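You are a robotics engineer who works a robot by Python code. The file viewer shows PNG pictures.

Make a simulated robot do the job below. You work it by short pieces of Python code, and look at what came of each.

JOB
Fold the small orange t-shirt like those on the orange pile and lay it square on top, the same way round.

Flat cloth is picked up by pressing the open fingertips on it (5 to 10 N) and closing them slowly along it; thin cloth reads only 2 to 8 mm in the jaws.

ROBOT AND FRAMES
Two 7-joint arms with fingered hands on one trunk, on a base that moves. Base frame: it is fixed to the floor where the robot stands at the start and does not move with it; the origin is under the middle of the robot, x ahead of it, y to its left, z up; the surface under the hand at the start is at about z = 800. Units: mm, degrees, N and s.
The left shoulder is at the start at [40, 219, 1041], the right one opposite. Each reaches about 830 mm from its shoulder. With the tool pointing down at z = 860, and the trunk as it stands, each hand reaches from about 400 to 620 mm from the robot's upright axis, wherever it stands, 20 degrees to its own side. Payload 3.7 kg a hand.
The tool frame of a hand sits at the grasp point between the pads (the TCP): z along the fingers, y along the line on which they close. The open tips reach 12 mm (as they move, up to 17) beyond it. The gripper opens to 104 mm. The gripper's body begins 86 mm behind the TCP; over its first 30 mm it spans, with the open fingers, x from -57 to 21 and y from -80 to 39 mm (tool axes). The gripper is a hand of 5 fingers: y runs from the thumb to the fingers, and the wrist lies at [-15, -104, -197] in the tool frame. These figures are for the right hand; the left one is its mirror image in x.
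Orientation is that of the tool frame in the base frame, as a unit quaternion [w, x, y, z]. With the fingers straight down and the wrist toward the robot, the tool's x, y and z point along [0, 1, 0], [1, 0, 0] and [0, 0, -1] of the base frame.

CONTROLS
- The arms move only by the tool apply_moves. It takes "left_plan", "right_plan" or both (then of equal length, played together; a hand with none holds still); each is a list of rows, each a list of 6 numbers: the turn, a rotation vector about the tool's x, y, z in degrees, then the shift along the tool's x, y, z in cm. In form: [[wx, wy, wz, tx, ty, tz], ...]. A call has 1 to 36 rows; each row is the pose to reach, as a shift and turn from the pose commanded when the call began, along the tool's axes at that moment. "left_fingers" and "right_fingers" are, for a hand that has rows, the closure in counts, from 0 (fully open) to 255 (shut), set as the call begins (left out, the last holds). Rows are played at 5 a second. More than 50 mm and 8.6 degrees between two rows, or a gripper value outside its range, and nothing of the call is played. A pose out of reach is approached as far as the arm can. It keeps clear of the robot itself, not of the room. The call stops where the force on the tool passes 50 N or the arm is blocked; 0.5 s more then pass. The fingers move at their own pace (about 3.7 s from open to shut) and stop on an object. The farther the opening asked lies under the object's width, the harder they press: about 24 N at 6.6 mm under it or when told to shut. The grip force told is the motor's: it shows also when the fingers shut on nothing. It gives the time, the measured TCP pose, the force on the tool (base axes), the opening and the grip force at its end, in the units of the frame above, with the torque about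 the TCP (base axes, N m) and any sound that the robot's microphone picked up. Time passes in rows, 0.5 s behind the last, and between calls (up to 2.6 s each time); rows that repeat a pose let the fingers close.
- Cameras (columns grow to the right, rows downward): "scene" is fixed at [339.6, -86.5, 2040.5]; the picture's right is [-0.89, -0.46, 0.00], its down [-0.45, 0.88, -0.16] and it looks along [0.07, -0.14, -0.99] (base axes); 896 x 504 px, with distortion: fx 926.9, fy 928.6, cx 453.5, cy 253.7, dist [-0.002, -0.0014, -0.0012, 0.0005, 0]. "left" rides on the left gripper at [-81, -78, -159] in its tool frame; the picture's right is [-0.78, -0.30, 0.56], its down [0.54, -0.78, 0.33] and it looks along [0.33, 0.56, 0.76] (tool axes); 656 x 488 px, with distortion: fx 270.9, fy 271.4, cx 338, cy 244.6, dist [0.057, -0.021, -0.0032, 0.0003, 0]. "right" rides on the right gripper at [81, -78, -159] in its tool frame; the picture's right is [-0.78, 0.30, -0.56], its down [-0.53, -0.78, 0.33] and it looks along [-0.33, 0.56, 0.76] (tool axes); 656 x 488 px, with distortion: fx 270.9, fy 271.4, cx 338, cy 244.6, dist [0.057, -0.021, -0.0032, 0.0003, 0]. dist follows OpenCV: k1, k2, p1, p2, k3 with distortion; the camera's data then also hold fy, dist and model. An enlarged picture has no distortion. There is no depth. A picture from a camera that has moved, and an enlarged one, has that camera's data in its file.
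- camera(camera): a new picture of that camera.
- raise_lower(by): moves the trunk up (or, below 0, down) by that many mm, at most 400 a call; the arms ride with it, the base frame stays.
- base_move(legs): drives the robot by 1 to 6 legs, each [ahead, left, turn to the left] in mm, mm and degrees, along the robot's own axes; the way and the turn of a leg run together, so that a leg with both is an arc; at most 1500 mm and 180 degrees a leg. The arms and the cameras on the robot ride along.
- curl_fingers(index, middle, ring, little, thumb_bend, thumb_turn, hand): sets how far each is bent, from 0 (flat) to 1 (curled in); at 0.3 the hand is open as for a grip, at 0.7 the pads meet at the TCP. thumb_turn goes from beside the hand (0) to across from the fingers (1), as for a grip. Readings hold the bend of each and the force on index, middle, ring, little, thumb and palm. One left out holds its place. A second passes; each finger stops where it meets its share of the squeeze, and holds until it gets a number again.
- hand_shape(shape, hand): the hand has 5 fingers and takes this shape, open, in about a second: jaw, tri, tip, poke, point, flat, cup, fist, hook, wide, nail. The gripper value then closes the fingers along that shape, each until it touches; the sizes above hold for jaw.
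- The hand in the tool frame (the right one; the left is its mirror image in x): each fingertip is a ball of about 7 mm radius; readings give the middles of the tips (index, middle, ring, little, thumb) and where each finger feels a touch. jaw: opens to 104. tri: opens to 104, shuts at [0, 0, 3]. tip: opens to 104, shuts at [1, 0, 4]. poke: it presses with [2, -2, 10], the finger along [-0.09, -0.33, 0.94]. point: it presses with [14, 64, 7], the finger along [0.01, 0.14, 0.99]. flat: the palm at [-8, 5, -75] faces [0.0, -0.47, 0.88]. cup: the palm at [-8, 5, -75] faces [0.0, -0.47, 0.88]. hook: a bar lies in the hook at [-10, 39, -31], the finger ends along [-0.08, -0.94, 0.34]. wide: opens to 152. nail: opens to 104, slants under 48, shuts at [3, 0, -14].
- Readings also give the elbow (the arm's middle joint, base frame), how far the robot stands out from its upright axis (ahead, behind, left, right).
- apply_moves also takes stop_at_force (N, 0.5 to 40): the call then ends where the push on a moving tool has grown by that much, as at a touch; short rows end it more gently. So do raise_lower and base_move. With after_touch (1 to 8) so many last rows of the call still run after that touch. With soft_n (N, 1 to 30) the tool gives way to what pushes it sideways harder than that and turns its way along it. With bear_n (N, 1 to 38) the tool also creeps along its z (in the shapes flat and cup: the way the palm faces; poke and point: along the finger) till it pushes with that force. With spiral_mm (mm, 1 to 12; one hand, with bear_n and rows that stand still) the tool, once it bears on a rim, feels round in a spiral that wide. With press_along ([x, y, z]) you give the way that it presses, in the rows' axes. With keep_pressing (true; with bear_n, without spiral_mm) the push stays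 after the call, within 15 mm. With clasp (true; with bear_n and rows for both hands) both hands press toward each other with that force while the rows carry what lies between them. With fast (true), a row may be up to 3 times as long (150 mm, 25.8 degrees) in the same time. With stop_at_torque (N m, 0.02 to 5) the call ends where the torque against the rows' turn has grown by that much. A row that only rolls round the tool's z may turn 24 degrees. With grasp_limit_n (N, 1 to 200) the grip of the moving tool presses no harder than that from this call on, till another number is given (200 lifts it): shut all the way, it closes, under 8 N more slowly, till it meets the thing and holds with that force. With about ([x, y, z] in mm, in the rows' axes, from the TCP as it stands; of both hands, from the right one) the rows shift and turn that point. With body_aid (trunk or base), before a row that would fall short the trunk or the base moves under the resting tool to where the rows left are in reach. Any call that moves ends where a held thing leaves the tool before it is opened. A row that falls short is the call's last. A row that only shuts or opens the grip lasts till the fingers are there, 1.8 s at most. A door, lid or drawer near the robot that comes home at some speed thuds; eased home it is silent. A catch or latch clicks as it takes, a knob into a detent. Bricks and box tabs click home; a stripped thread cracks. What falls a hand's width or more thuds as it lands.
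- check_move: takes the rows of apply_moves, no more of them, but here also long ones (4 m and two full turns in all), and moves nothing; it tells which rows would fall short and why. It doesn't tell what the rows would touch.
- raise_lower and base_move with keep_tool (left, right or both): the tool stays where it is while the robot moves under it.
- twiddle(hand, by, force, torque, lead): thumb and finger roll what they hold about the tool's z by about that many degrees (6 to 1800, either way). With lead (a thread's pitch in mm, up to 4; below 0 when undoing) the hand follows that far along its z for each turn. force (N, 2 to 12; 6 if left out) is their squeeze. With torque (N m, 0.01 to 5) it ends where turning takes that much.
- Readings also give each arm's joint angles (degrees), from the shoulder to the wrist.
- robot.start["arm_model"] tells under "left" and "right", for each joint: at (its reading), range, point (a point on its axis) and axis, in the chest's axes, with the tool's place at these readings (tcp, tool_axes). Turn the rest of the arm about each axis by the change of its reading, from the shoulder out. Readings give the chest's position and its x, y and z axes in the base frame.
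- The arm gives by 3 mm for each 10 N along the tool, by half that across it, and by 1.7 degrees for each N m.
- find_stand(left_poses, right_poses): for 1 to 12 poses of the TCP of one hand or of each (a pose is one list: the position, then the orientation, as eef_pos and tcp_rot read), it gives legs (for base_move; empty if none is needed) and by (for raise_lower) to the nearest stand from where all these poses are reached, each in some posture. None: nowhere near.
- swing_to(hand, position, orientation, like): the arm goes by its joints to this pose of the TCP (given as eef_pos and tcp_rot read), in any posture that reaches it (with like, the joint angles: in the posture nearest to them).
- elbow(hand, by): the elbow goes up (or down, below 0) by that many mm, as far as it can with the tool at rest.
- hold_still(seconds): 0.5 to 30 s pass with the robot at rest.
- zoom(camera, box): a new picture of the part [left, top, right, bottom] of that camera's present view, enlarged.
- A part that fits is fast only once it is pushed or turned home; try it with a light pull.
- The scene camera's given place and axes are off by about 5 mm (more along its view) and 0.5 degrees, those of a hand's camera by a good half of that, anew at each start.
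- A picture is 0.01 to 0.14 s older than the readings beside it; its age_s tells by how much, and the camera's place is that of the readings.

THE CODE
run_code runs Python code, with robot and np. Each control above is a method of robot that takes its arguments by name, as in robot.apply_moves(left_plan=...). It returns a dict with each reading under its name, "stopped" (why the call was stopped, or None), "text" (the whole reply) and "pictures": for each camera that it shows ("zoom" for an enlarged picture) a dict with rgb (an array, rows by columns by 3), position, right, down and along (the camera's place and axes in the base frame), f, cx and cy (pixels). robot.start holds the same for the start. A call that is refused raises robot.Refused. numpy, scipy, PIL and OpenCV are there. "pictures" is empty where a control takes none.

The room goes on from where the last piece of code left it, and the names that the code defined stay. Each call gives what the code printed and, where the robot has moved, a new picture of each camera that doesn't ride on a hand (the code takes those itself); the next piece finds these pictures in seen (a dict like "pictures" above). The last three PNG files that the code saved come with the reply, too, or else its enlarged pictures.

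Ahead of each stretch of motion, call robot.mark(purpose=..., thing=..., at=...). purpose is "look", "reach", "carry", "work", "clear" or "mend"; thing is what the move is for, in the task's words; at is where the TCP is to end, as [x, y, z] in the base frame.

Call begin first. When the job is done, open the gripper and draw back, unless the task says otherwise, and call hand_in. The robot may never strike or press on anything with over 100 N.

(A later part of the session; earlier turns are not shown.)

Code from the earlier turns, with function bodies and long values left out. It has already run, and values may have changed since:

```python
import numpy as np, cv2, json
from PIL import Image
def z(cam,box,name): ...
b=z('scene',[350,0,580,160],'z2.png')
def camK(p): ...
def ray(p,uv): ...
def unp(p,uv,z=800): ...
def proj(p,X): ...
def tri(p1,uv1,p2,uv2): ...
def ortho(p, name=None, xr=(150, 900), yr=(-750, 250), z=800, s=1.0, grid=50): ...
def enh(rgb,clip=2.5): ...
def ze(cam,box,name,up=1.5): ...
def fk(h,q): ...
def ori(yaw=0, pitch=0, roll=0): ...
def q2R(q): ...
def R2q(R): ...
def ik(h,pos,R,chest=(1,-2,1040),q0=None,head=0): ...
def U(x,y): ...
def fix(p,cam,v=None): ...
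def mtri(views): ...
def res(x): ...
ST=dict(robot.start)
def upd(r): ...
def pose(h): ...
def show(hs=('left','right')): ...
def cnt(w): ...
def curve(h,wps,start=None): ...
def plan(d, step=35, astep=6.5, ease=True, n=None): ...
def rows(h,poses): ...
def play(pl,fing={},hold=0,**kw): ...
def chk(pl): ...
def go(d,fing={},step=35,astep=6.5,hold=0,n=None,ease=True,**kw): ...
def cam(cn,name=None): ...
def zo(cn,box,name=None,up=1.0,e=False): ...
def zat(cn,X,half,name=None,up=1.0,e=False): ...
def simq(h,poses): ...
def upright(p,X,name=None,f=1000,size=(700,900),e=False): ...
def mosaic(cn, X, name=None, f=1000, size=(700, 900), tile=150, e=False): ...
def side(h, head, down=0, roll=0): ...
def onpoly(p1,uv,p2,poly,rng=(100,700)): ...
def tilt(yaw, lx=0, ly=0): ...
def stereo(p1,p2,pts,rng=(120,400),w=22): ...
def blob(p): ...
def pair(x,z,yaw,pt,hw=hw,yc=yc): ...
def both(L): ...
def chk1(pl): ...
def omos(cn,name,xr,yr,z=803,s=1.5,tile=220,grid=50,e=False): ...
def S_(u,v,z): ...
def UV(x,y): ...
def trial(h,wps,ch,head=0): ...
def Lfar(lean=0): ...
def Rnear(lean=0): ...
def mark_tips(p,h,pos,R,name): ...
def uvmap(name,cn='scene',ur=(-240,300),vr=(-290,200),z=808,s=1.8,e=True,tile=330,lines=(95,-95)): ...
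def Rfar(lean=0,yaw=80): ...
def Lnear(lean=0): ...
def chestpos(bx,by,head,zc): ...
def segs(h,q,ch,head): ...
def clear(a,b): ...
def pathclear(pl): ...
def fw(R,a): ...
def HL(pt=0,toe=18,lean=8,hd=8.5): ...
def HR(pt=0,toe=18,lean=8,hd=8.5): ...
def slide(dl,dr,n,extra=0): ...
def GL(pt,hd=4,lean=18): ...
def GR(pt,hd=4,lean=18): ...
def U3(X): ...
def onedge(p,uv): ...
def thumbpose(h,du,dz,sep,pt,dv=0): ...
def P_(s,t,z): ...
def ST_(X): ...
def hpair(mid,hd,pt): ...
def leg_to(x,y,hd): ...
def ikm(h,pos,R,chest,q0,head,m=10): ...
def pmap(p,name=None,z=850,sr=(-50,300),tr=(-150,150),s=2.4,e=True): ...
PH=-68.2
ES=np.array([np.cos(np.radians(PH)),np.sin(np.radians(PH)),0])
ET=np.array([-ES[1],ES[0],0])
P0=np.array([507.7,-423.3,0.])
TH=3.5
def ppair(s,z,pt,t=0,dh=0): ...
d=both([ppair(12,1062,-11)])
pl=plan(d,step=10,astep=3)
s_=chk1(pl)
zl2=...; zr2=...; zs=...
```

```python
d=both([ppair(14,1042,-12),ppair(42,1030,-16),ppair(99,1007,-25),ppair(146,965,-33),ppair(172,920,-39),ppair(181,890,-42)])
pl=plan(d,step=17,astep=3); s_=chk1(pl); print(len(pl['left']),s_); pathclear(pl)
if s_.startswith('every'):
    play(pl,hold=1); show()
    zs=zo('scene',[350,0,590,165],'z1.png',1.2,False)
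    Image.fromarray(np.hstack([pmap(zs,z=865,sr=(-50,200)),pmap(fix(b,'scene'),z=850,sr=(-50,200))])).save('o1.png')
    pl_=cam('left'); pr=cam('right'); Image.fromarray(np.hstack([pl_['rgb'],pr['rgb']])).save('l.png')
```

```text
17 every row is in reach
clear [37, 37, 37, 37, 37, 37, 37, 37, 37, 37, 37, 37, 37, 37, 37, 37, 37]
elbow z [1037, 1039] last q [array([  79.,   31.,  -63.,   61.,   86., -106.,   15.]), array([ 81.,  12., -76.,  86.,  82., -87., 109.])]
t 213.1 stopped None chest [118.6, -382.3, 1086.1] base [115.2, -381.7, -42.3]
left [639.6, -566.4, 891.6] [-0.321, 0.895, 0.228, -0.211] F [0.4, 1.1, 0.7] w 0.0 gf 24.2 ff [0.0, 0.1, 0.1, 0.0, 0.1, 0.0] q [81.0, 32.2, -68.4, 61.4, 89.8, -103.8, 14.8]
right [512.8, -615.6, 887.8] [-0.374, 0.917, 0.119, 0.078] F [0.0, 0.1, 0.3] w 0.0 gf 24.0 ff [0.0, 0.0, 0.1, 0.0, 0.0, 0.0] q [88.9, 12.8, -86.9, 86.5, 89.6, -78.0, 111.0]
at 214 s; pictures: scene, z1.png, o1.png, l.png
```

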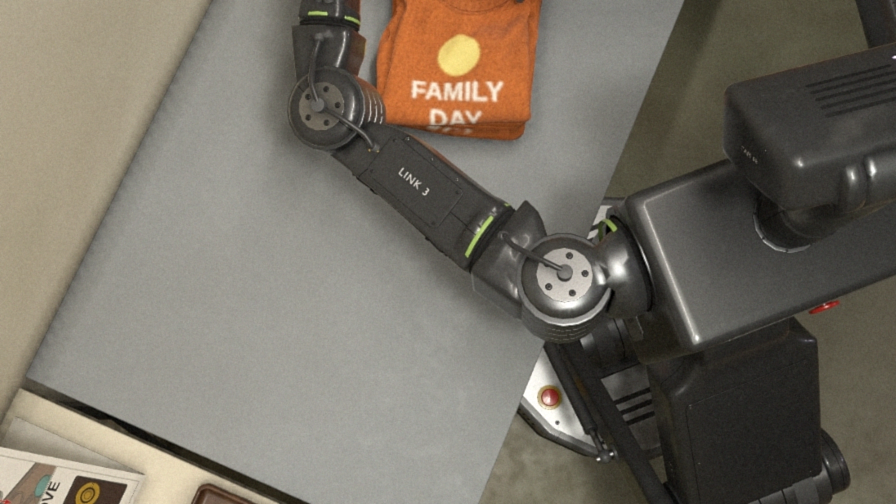

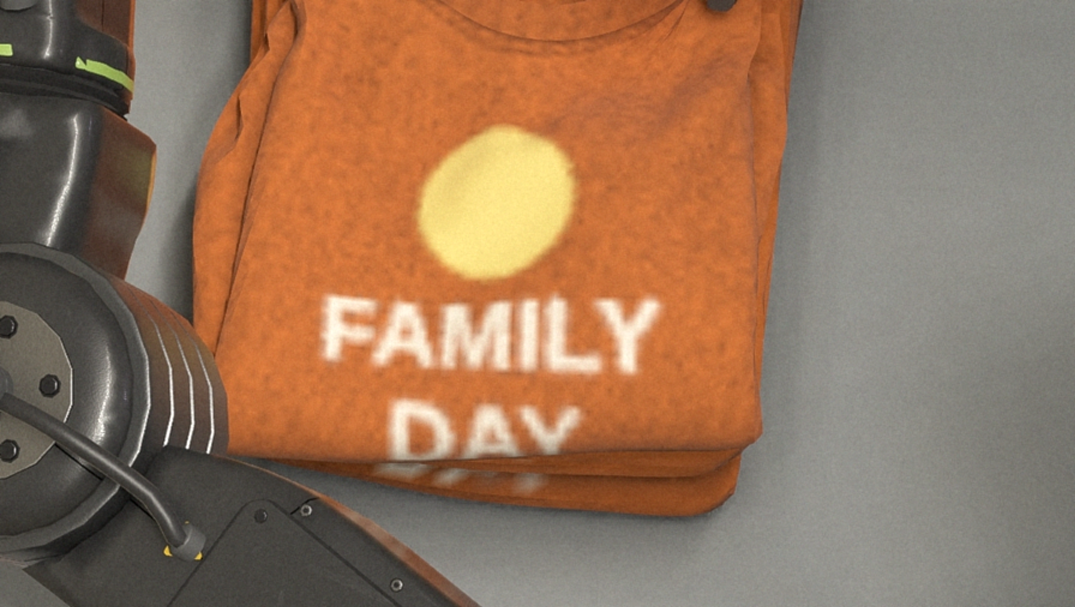

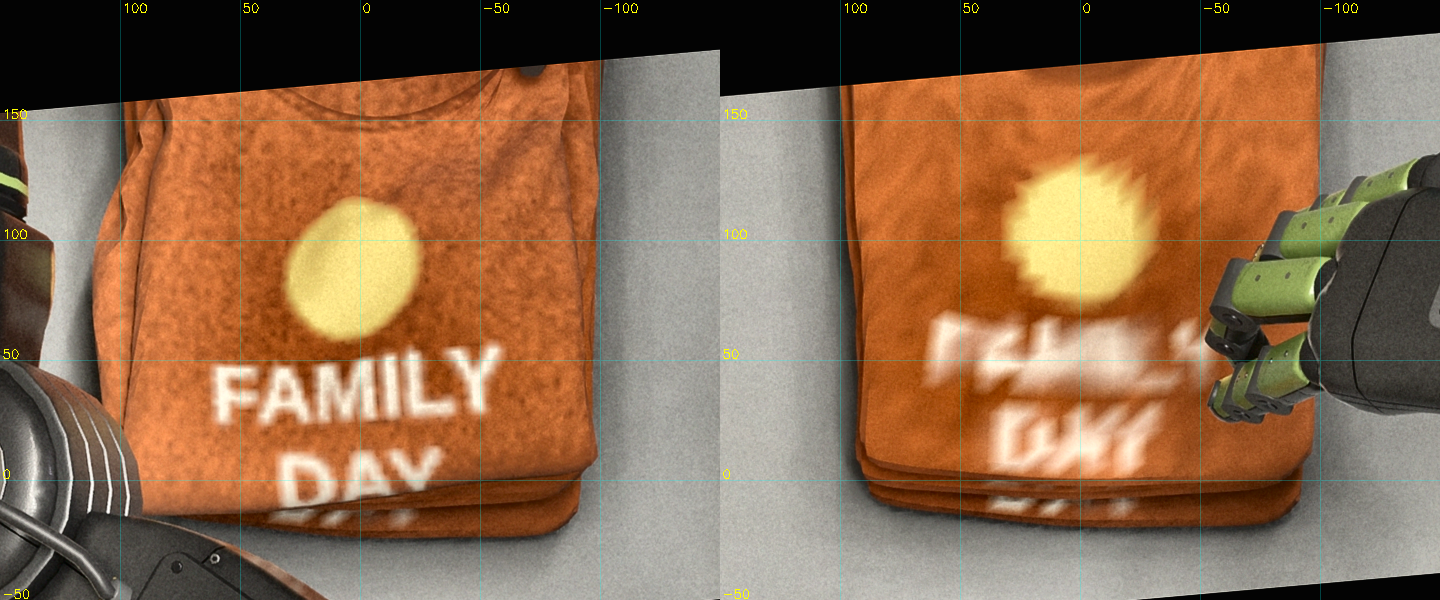

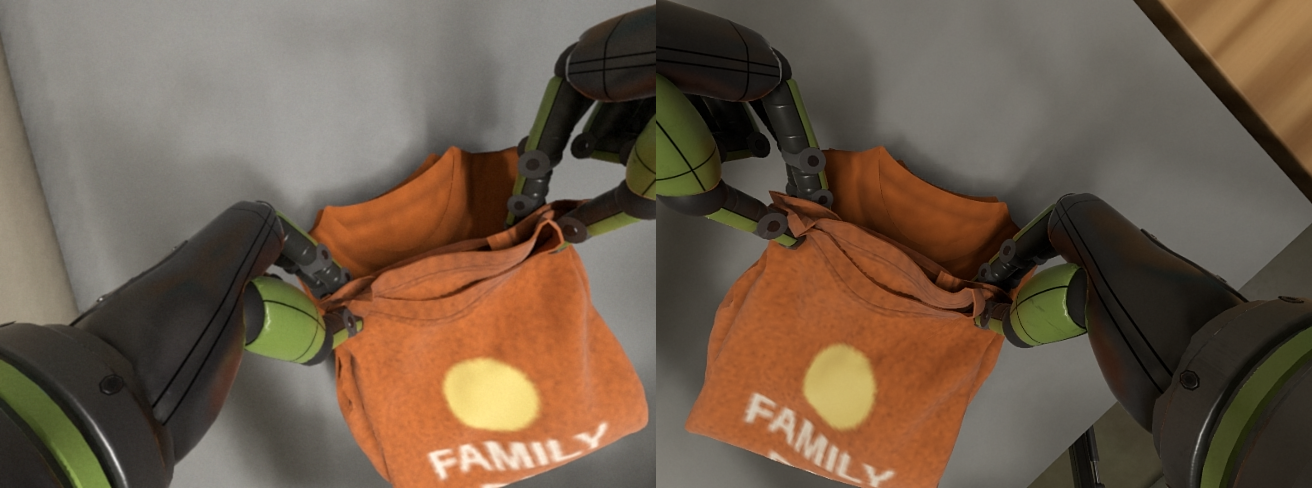

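```python
print([ (ST_(X),round(e,1)) for X,e in(tri(pl_,(456,147),pr,(347,203)),tri(pl_,(326,207),pr,(228,147)))])
def ppair2(sl,sr,z,pt,t=0): return (P_(sl,t+TH+66.7,z+2),GL(pt,PH)),(P_(sr,t+TH-70.3,z-2),GR(pt,PH))
d=both([ppair2(197,199,877,-46,1)]); pl=plan(d,step=5,astep=1.5); s_=chk1(pl); print(len(pl['left']),s_); pathclear(pl)
if s_.startswith('every'):
    play(pl,hold=1); show()
    zs=zo('scene',[350,0,590,165],'z1.png',1.2,False)
    Image.fromarray(np.hstack([pmap(zs,z=865,sr=(-50,200)),pmap(fix(b,'scene'),z=850,sr=(-50,200))])).save('o1.png')
    pl_=cam('left'); pr=cam('right'); Image.fromarray(np.hstack([pl_['rgb'],pr['rgb']])).save('l.png')
```

```text
[(array([242.3, -48.8, 862.3]), np.float64(0.5)), (array([242.9,  56.5, 841.6]), np.float64(0.4))]
7 every row is in reach
clear [37, 37, 37, 37, 37, 37, 37]
elbow z [1049, 1067] last q [array([  82.,   25.,  -71.,   49.,   88., -105.,   10.]), array([ 86.,  13., -86.,  80.,  93., -78., 104.])]
t 219.4 stopped None chest [118.3, -382.2, 1086.1] base [115.2, -381.7, -42.3]
left [646.9, -579.4, 880.2] [-0.351, 0.882, 0.233, -0.213] F [0.2, 1.4, 1.8] w 0.0 gf 10.8 ff [0.0, 1.3, 0.1, 0.0, 0.1, 0.0] q [82.0, 25.8, -70.4, 49.7, 88.0, -105.4, 10.6]
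right [520.8, -632.6, 876.2] [-0.407, 0.904, 0.112, 0.068] F [0.1, 0.8, 2.6] w 0.0 gf 24.2 ff [0.0, 1.5, 0.0, 0.1, 0.1, 0.0] q [86.2, 12.7, -85.7, 79.8, 92.5, -78.0, 104.3]
at 221 s; pictures: scene, z1.png, o1.png, l.png
```

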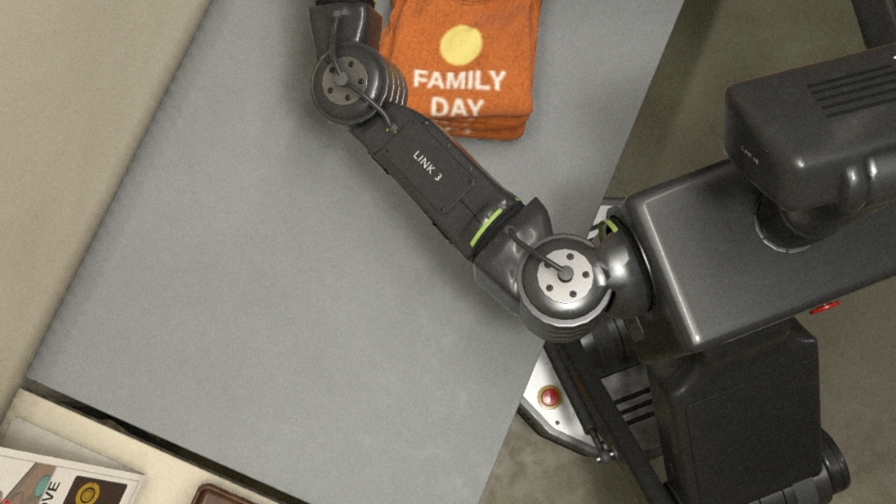

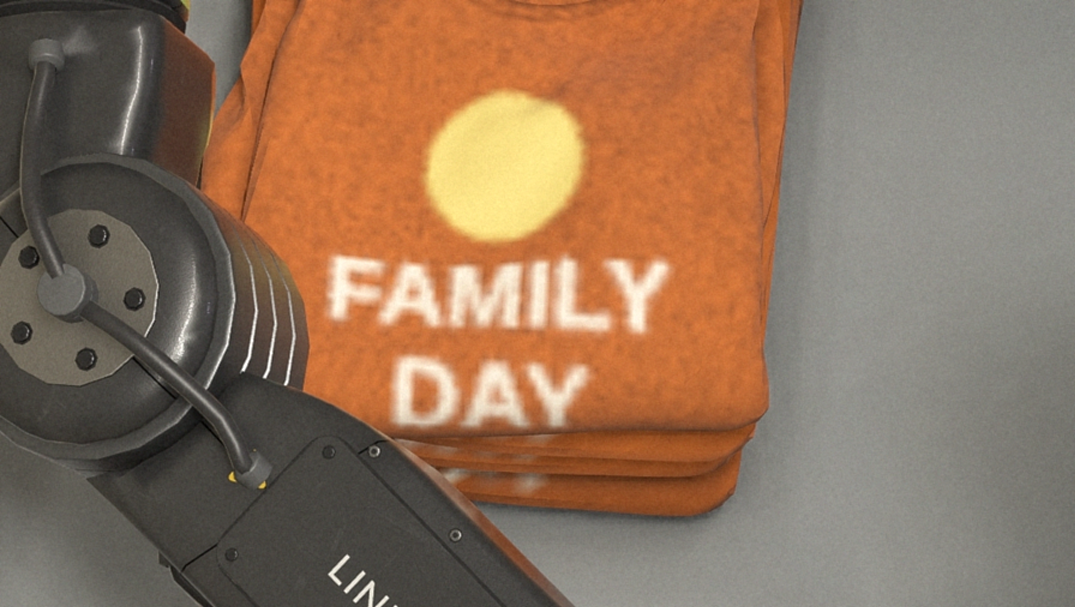

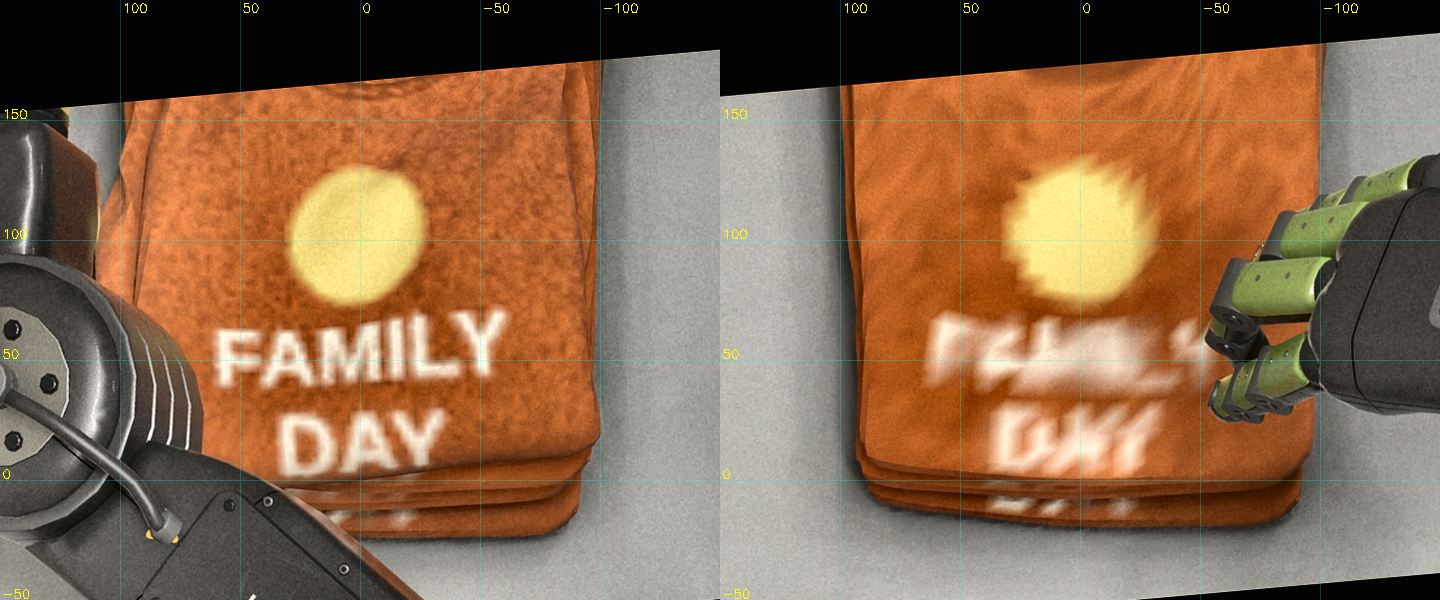

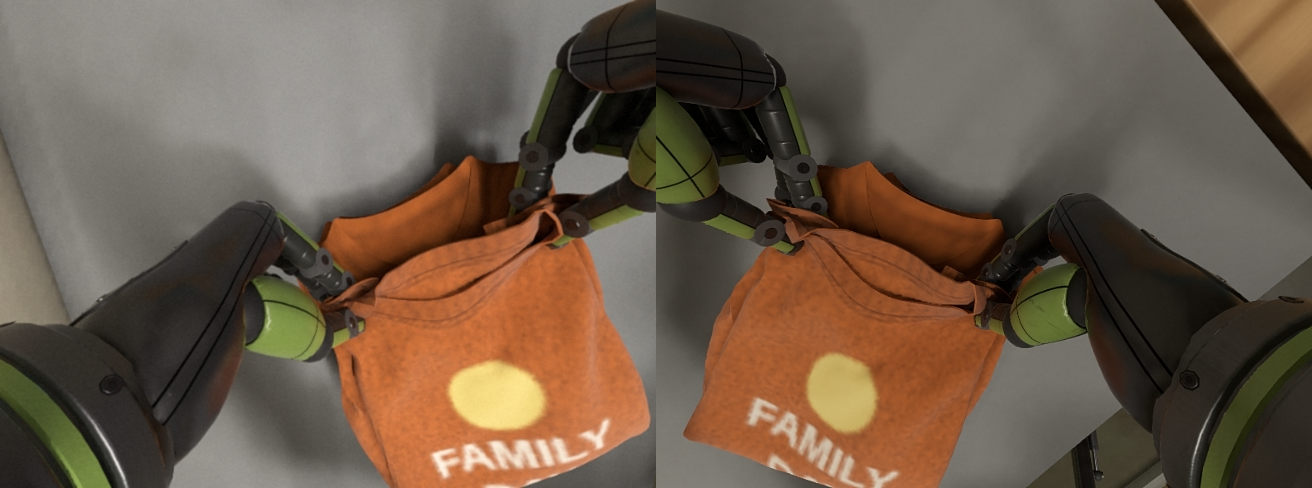

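```python
d=both([ppair2(207,197,881,-46,1)]); pl=plan(d,step=4); s_=chk1(pl); print(len(pl['left']),s_)
if s_.startswith('every'):
    play(pl,hold=1); show()
    zs=zo('scene',[350,0,590,165],None)
    pl_=cam('left'); pr=cam('right'); Image.fromarray(np.hstack([pl_['rgb'],pr['rgb']])).save('l.png')
    Image.fromarray(np.hstack([pmap(zs,z=868,sr=(-50,260),s=1.8),pmap(pl_,z=875,sr=(-50,260),s=1.8),pmap(pr,z=872,sr=(-50,260),s=1.8)])).save('o1.png')
```

```text
5 every row is in reach
t 225.1 stopped None chest [118.5, -382.5, 1086.1] base [115.2, -381.7, -42.3]
left [650.8, -589.7, 882.4] [-0.352, 0.881, 0.233, -0.213] F [0.1, 2.3, 0.3] w 0.0 gf 16.5 ff [0.0, 0.0, 0.0, 0.1, 0.0, 0.0] q [83.1, 23.0, -70.7, 44.7, 87.3, -105.5, 8.5]
right [519.6, -630.4, 877.8] [-0.407, 0.904, 0.111, 0.068] F [-0.4, -0.1, 0.4] w 0.0 gf 10.7 ff [0.1, 0.1, 0.1, 0.0, 0.0, 0.1] q [86.4, 12.8, -85.6, 80.5, 92.5, -78.2, 104.9]
at 225 s; pictures: scene, l.png, o1.png
```

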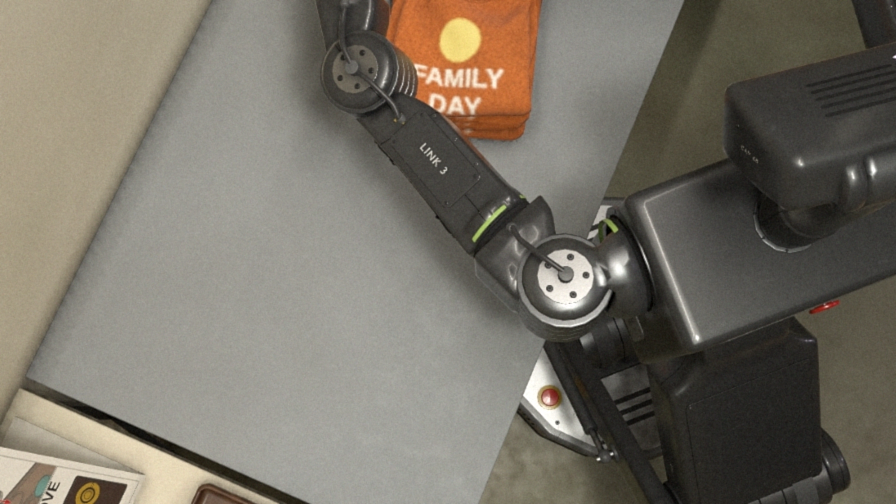

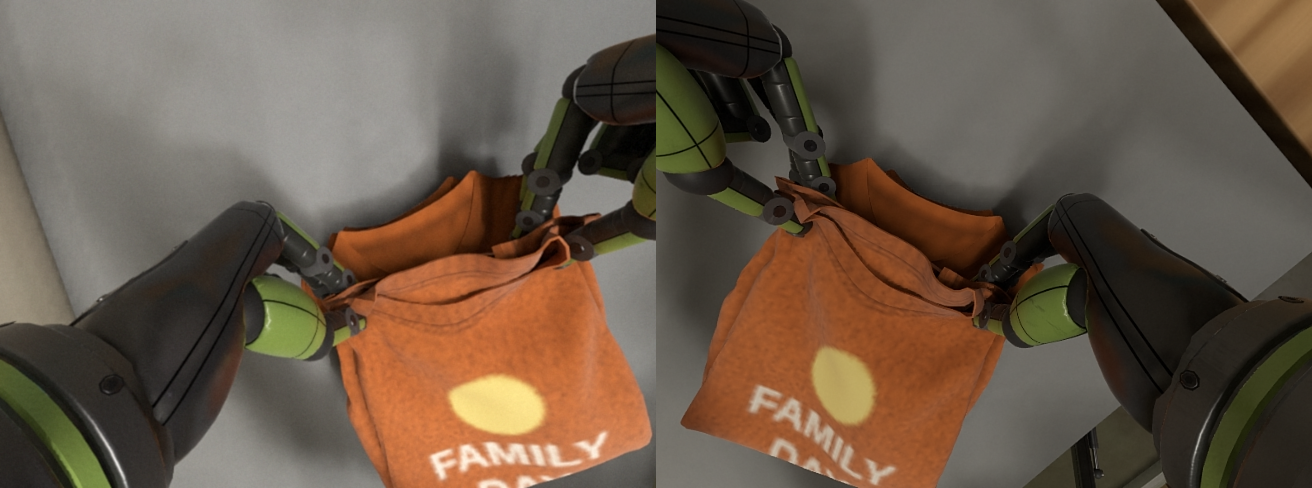

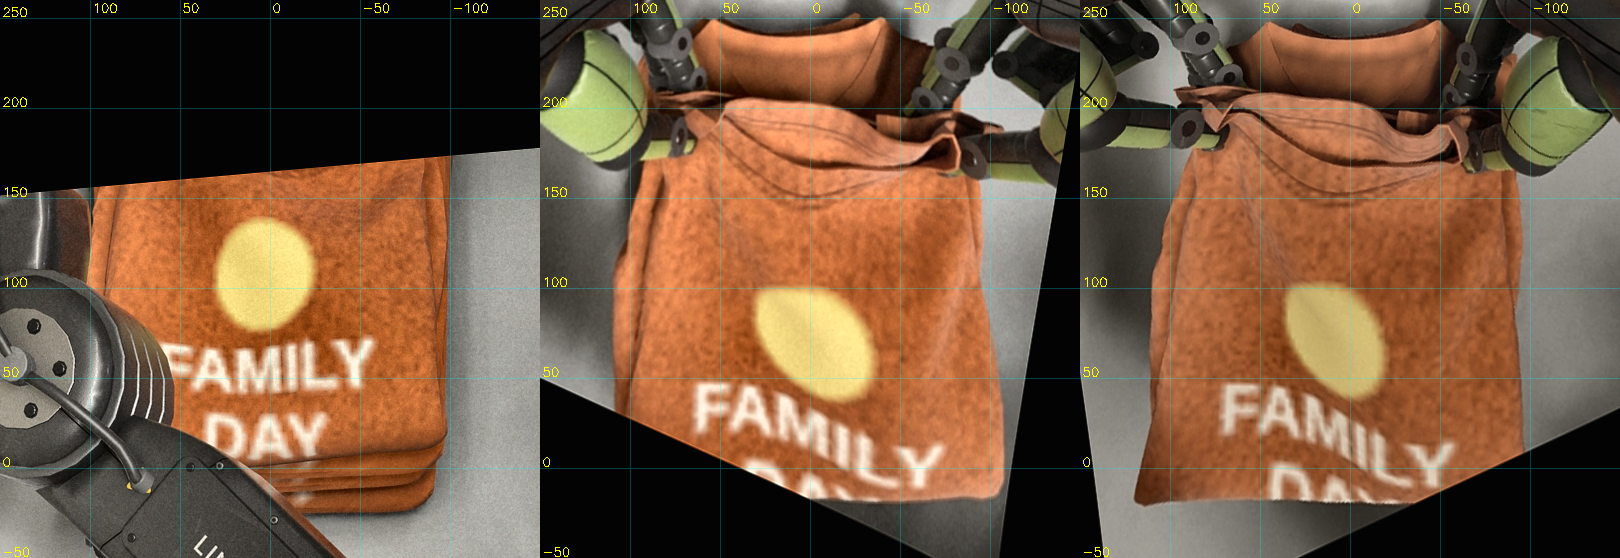

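```python
zl2=zo('left',[330,230,656,488],None,1.3); zr2=zo('right',[10,190,370,488],None,1.3); zs=zo('scene',[370,0,560,140],None)
Image.fromarray(zl2['rgb']).save('z1.png');Image.fromarray(zr2['rgb']).save('z2.png');Image.fromarray(zs['rgb']).save('z3.png')
def sun(p):
    r=p['rgb'].astype(float); m=((r[...,1]/(r[...,0]+1)>0.78)&(r[...,2]/(r[...,0]+1)<0.68)&(r[...,0]>110)&(r[...,1]<r[...,0])).astype(np.uint8)
    n,l,st,ce=cv2.connectedComponentsWithStats(cv2.morphologyEx(m,cv2.MORPH_OPEN,np.ones((9,9)))); return ce[1+st[1:,4].argmax()]
X,e=mtri([(p,sun(p)) for p in(zl2,zr2,zs)]); print(ST_(X),np.linalg.norm(e))
```

```text
[ 96.4   2.9 895.8] 1.4952572714686554
at 228 s; pictures: z1.png, z2.png, z3.png
```

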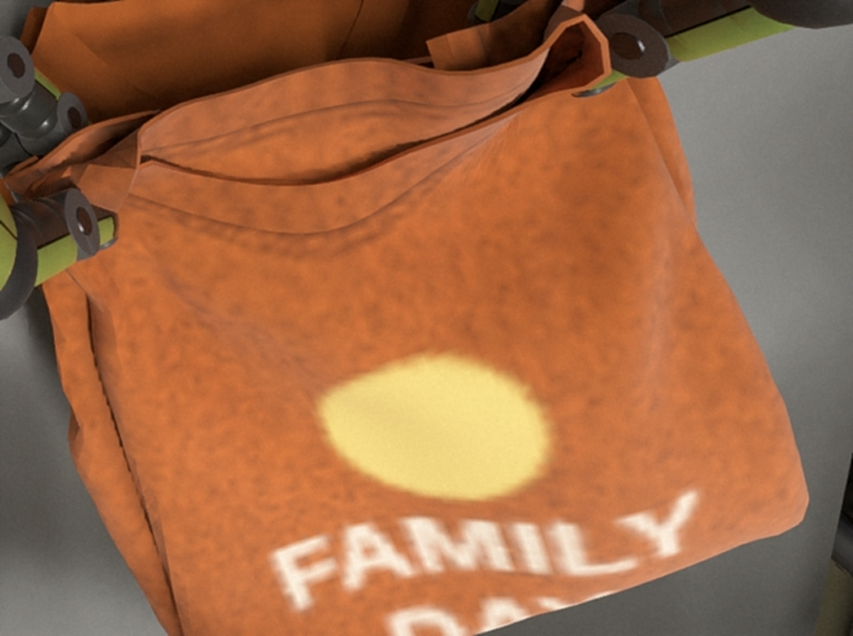

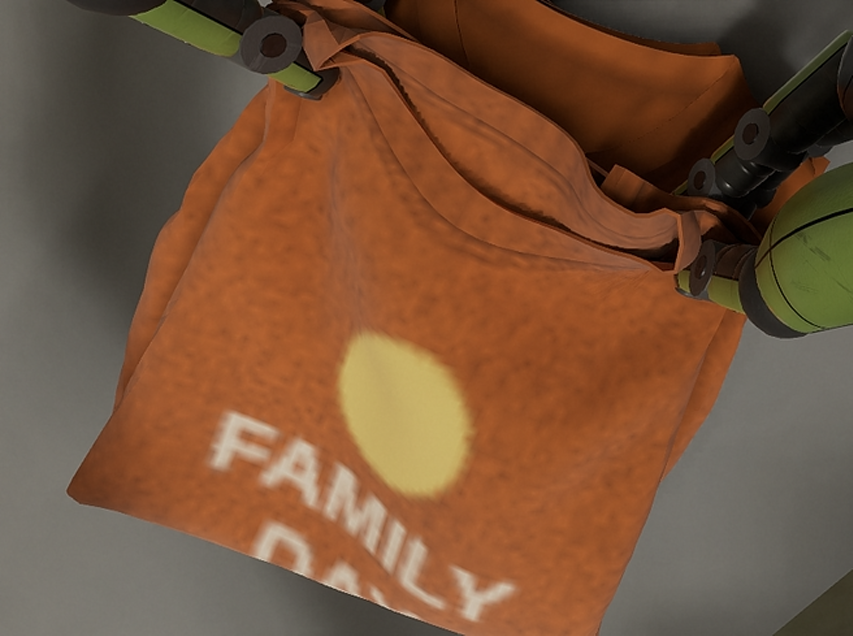

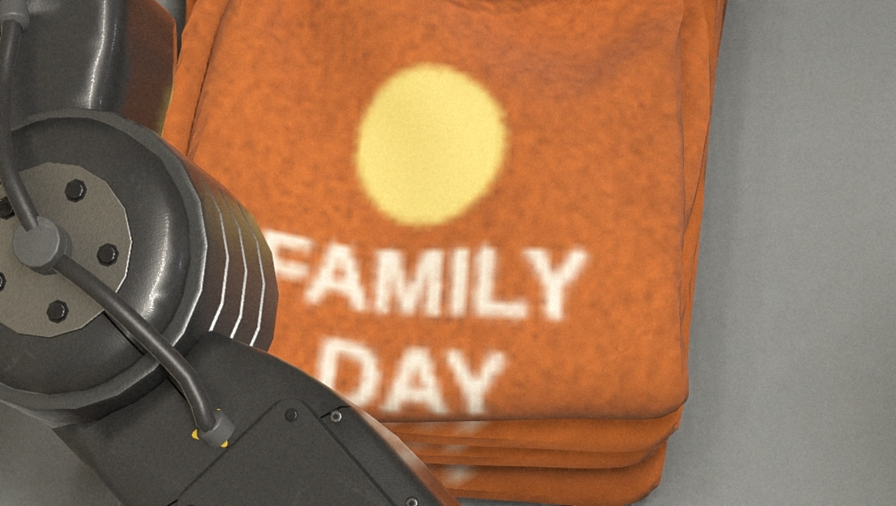

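```python
def ppair3(sl,sr,z,pt,dt=0): return (P_(sl,1+TH+66.7+dt,z+2),GL(pt,PH)),(P_(sr,1+TH-70.3-dt,z-2),GR(pt,PH))
d=both([ppair3(209,199,886,-46),ppair3(232,222,887,-42,3),ppair3(256,248,894,-34,8),ppair3(262,262,960,-20,25)])
pl=plan(d,step=11,astep=3); pl={h:[pose(h)]*1+pl[h][:1]*2+pl[h] for h in pl}; s_=chk1(pl); print(len(pl['left']),s_); pathclear(pl)
if s_.startswith('every'):
    robot.mark(purpose='clear',thing='folded orange t-shirt on the pile',at=d['right'][-1][0].round().tolist())
    play(pl,{'left':cnt(18),'right':cnt(18)}); show()
    zs=zo('scene',[350,0,590,165],None)
    pl_=cam('left'); pr=cam('right'); Image.fromarray(np.hstack([pl_['rgb'],pr['rgb']])).save('l.png')
    Image.fromarray(np.hstack([pmap(zs,z=875,sr=(-50,290),s=1.8),pmap(pl_,z=875,sr=(-50,290),s=1.8),pmap(pr,z=875,sr=(-50,290),s=1.8)])).save('o1.png')
```

```text
17 every row is in reach
clear [37, 38, 38, 38, 39, 42, 45, 48, 51, 56, 61, 66, 71, 76, 81, 85, 87]
elbow z [1056, 1068] last q [array([ 87.,  29., -63.,  52.,  88., -92.,   5.]), array([100.,  17., -89.,  90.,  79., -83., 108.])]
t 235.4 stopped None chest [118.6, -382.6, 1086.2] base [115.2, -381.7, -42.3]
left [694.4, -630.3, 962.1] [-0.14, 0.95, 0.21, -0.185] F [0.6, 0.8, -0.2] w 17.8 gf 0.0 ff [0.0, 0.1, 0.0, 0.0, 0.0, 0.0] q [87.4, 29.6, -62.6, 52.5, 88.0, -92.3, 4.9]
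right [520.6, -701.0, 958.0] [-0.2, 0.96, 0.158, 0.119] F [-0.3, 0.1, -0.2] w 16.8 gf 0.1 ff [0.1, 0.0, 0.0, 0.0, 0.1, 0.1] q [100.0, 16.9, -88.3, 89.7, 79.4, -82.9, 108.5]
at 235 s; pictures: scene, l.png, o1.png
```

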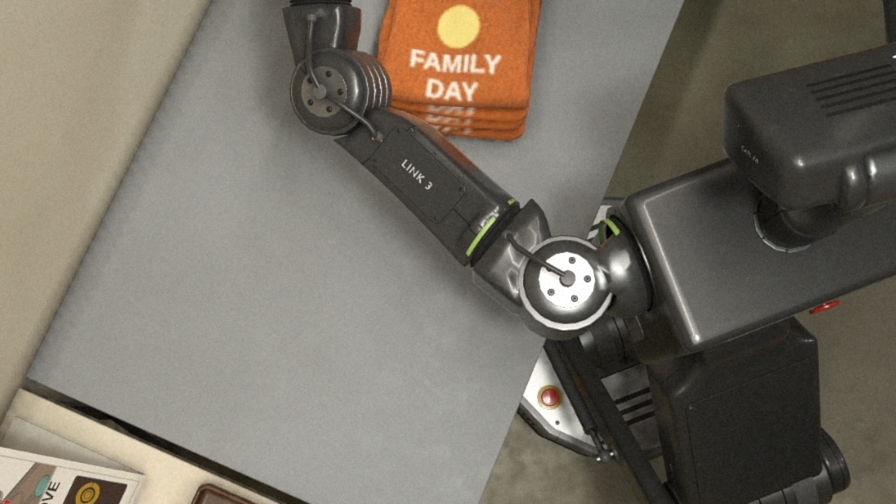

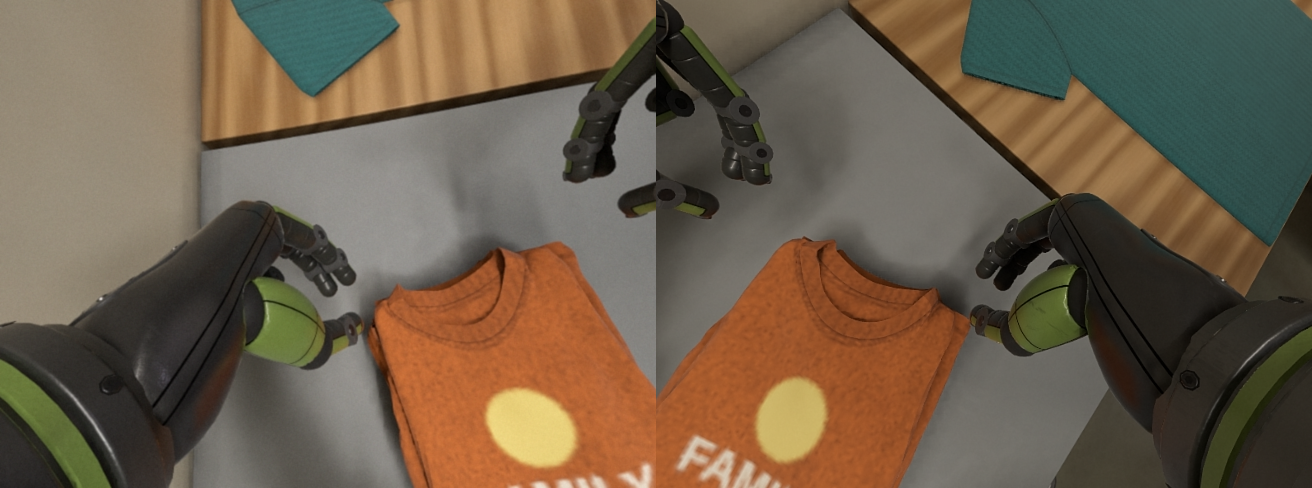

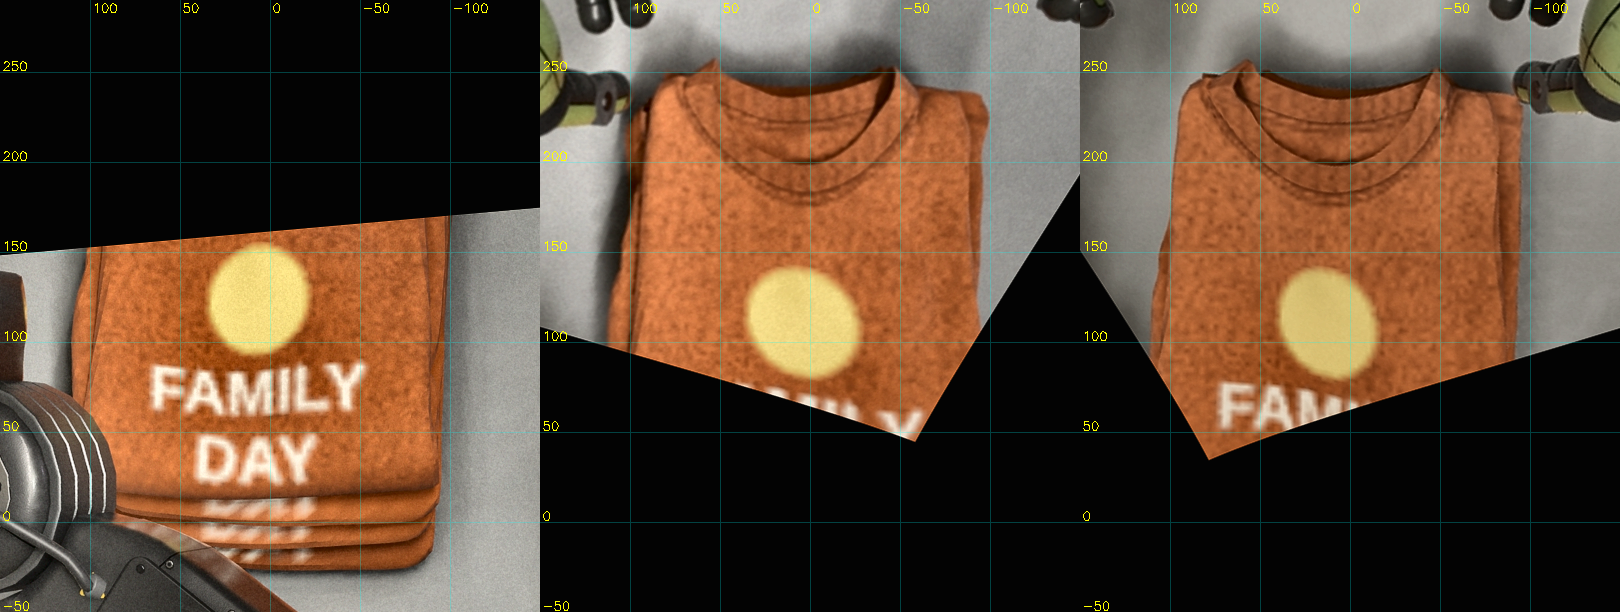

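```python
zl2=zo('left',[340,220,656,488],'z1.png',1.4); zr2=zo('right',[0,220,330,488],'z2.png',1.4); zs=zo('scene',[360,0,560,150],'z3.png',1.2)
X,e=mtri([(p,sun(p)) for p in(zl2,zr2,zs)]); print('sun',ST_(X),np.linalg.norm(e))
pl_=cam('left'); pr=cam('right')
for n,a_,b_ in[('tipL',(398,286),(178,240)),('tipR',(499,248),(281,290)),('front collar',(466,323),(207,322))]:
    X,e=tri(pl_,a_,pr,b_); print(n,ST_(X),round(e,1))
```

```text
sun [117.2   7.4 890.3] 1.5106348000959644
tipL [255.7  53.7 882.1] 1.5
tipR [251.4 -50.8 865. ] 1.0
front collar [194.4   4.8 843.2] 2.7
at 235 s; pictures: z1.png, z2.png, z3.png
```

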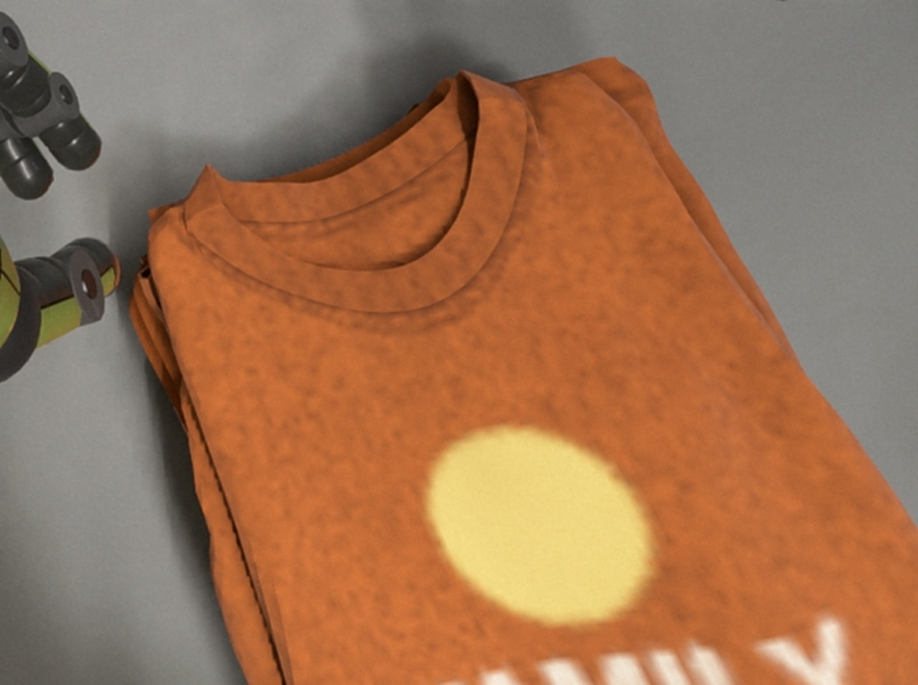

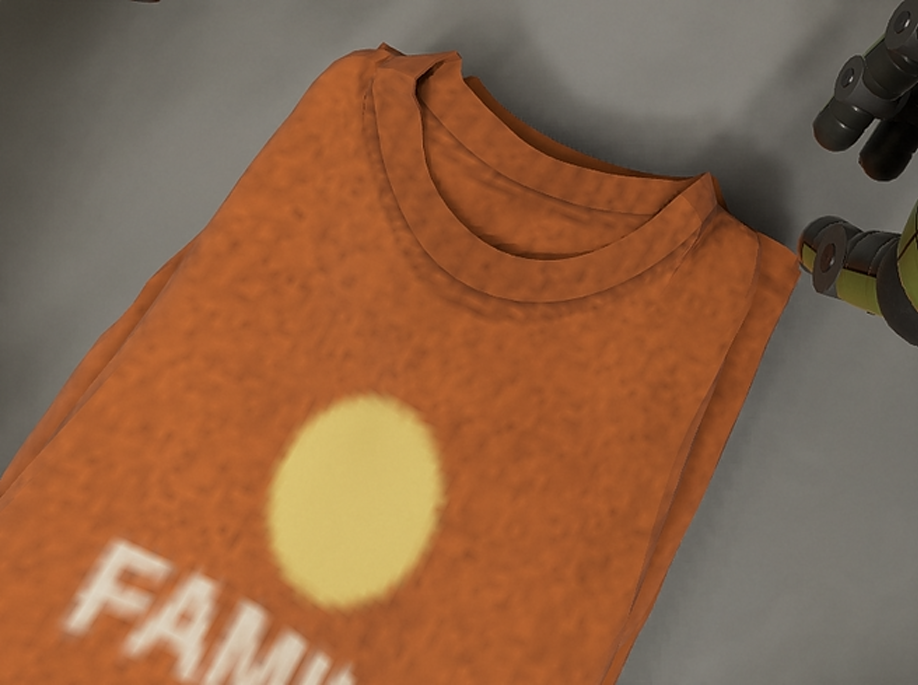

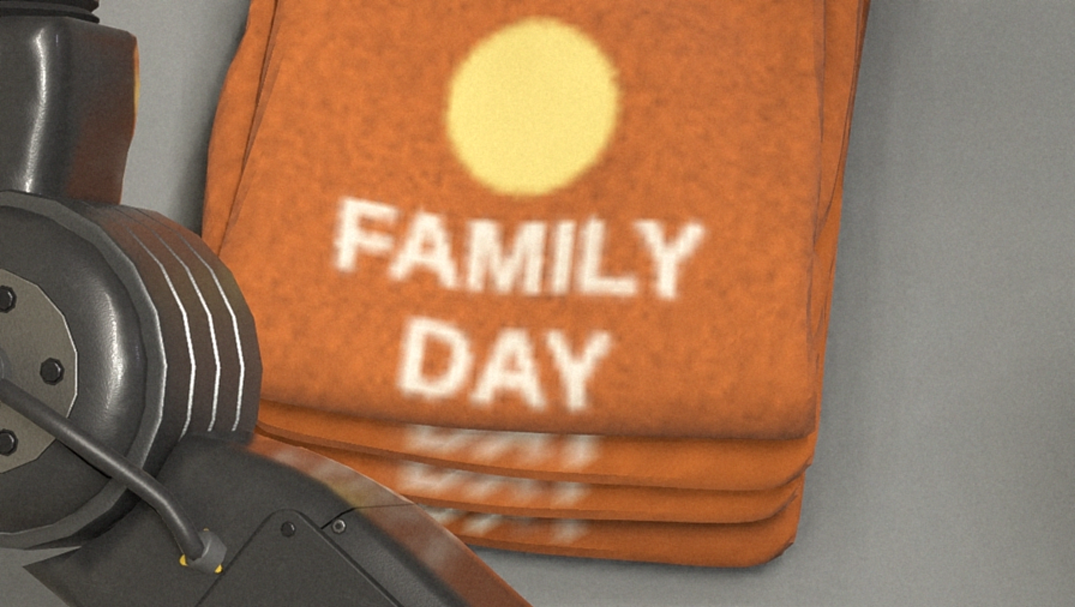

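```python
zs=zo('scene',[375,55,545,152],None)
A=pmap(zs,z=850,sr=(-40,90),tr=(-120,120),s=5); B=pmap(fix(b,'scene'),z=850,sr=(-40,90),tr=(-120,120),s=5)
Image.fromarray(np.vstack([A,B])).save('o1.png')
for n,a_,b_ in[('pile R shoulder',(617,58),(760,234)),('pile R shoulder2',(652,92),(800,260)),('tipL',(209,165),(459,53)),('tipR',(462,71),(711,174)),('my R shoulder',(575,70),(757,240))]:
    X,e=tri(zl2,a_,zr2,b_); print(n,ST_(X),round(e,1))
```

```text
pile R shoulder [238.9 -74.1 911. ] 1.9
pile R shoulder2 [229.3 -91.6 888.6] 13.8
tipL [256.7  52.8 882.1] 0.3
tipR [252.6 -48.7 869.5] 0.7
my R shoulder [237.5 -75.1 885.8] 1.7
at 235 s; pictures: o1.png
```

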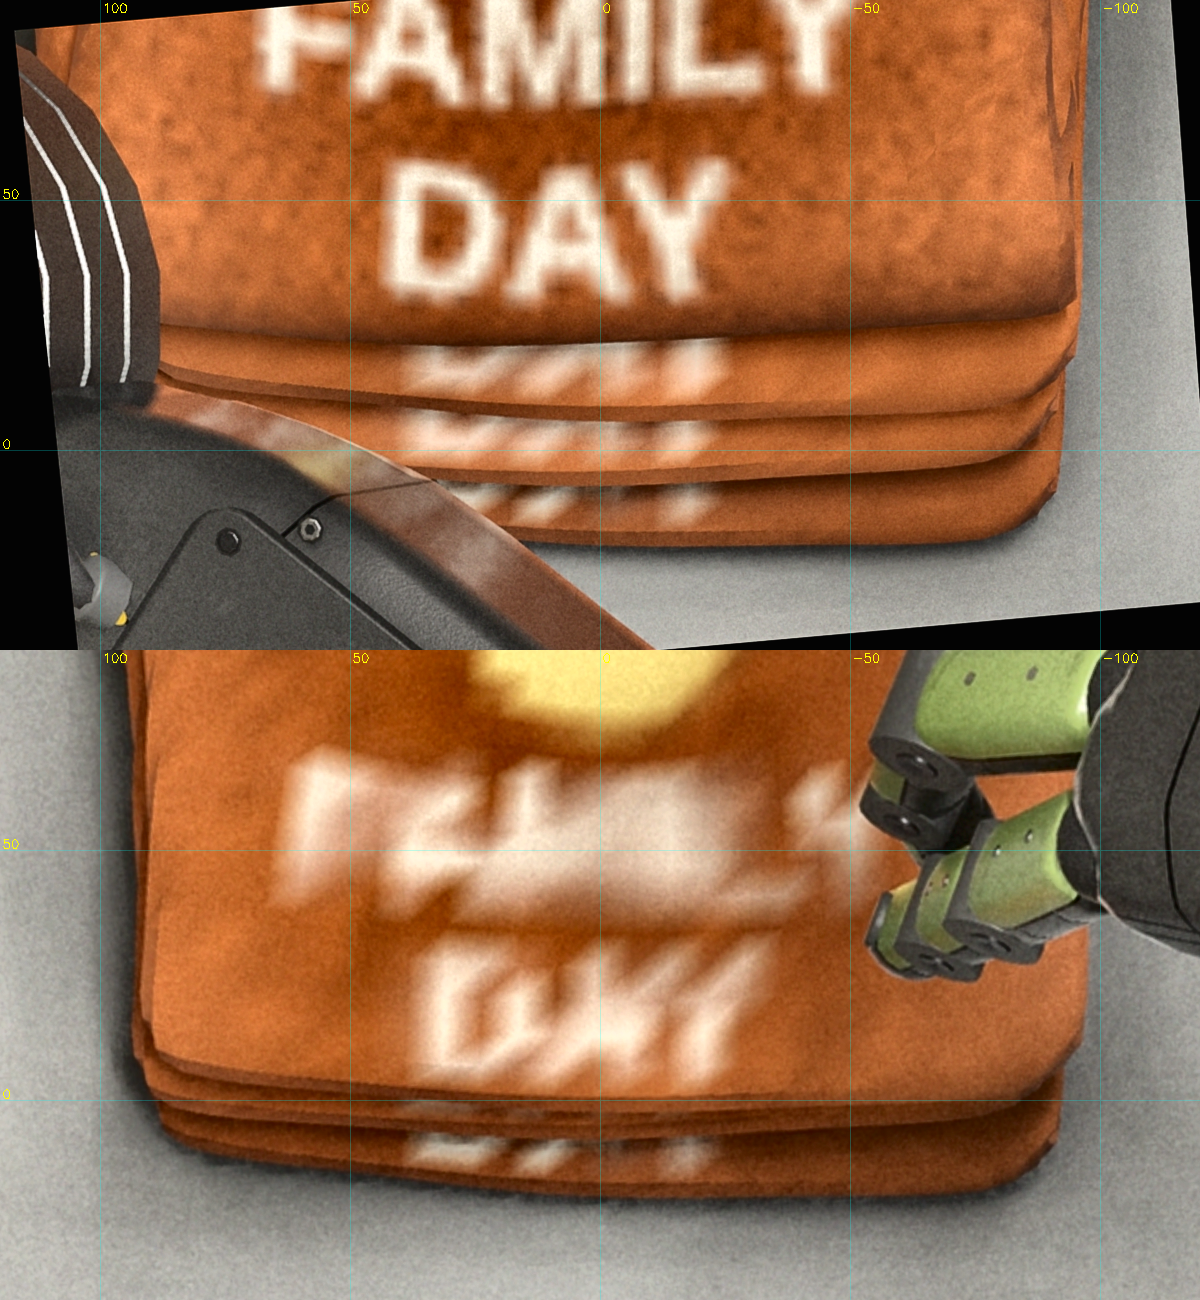

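```python
PALM=np.array([-8,5,-75.]); FH=16
def flatpose(s,t,z,hd=FH):
    R=ori(hd,28.1); f=R@np.array([0,0.883,0.471]); c_=P_(s,t,z)-35*f
    return c_-R@PALM,R
Lpark=((560,-235,1010),ori(-50,15))
d={'right':[((505,-640,965),ori(-28,5,8)),flatpose(112,8,975),flatpose(112,8,915)],
   'left':[((640,-450,1010),ori(-62,-5,-8)),((580,-280,1012),ori(-53,10,0)),Lpark]}
pl=plan(d,step=30,astep=6); s_=chk1(pl); print(len(pl['left']),s_); pathclear(pl)
# lowest points of the flat hand along the path, over the pile
pts=np.array([[-8,5,-68],[10,110,-15],[-55,90,-25],[45,-10,-50],[-15,-50,-110]])
print([round((p+pts@R.T)[:,2].min()) for p,R in pl['right']])
```

```text
20 every row is in reach
clear [90, 93, 97, 101, 105, 111, 117, 123, 130, 140, 147, 153, 155, 151, 151, 158, 173, 192, 203, 210]
elbow z [1062, 1031] last q [array([ 98., 140., -68., 141., 112., -59.,  -5.]), array([  81.,   11., -103.,  108.,   12.,  -40.,   77.])]
[937, 943, 950, 957, 964, 971, 977, 983, 989, 993, 995, 995, 994, 990, 978, 965, 950, 930, 902, 886]
at 235 s; pictures: scene
```

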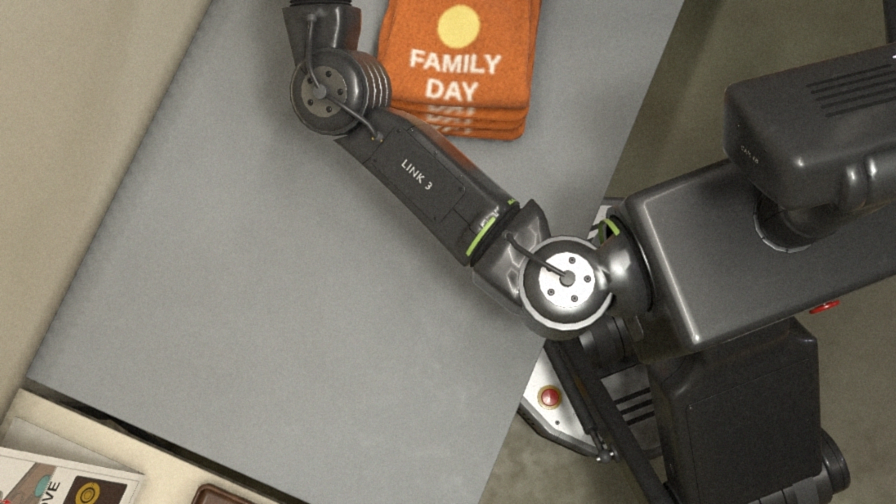

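```python
Lpark=((680,-295,1000),ori(-72,15))
d={'right':[((505,-640,965),ori(-28,5,8)),flatpose(112,8,975),flatpose(112,8,930)],
   'left':[((690,-480,995),ori(-70,-5,-8)),((683,-340,1000),ori(-72,10,0)),Lpark]}
pl=plan(d,step=30,astep=6); s_=chk1(pl); print(len(pl['left']),s_); pathclear(pl)
if s_.startswith('every'):
    robot.mark(purpose='reach',thing='folded orange t-shirt on the pile, to square it and pat it flat',at=flatpose(112,8,870)[0].round().tolist())
    upd(robot.hand_shape(shape='flat',hand='right'))
    pl=plan(d,step=30,astep=6); play(pl,{'left':0}); show()
    p,R=pose('right'); print([ST_(p+R@np.array(v)) for v in ST['right_fingertips']], ST_(p+R@PALM), ST['right_elbow'])
    pl_=cam('left','l.png'); zl2=zat('left',P_(110,0,875),130,'z1.png',1.5)
```

```text
20 every row is in reach
clear [92, 98, 105, 112, 119, 127, 134, 143, 152, 165, 172, 164, 154, 144, 138, 137, 144, 163, 192, 203]
elbow z [1068, 1044] last q [array([ 77., 112., -67., 112., 126., -53., -35.]), array([  83.,   11., -102.,  109.,   15.,  -41.,   77.])]
t 241.4 stopped None chest [117.9, -379.8, 1082.1] base [115.2, -381.7, -42.3]
left [679.6, -294.1, 998.2] [0.13, 0.979, 0.157, 0.02] F [-0.2, -0.3, -0.2] w 97.9 gf 0.0 ff [0.0, 0.0, 0.0, 0.1, 0.1, 0.1] q [72.9, 112.3, -63.3, 112.1, 127.6, -52.2, -35.6]
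right [550.9, -517.9, 860.3] [0.148, 0.583, 0.775, 0.191] F [-0.5, -0.1, 0.2] w 0.0 gf 0.0 ff [0.0, 0.1, 0.1, 0.0, 0.0, 0.1] q [83.9, 11.3, -102.3, 108.5, 15.6, -41.0, 76.9]
[array([ 99.1,  79.1, 926.8]), array([121.4,  87.7, 927.1]), array([144. ,  77.1, 928. ]), array([163.1,  49.1, 928.1]), array([ 66.2,  37.2, 928.7])] [108.3 -26.4 928.9] [201.0, -812.0, 1045.1]
at 241 s; pictures: scene, l.png, z1.png
```

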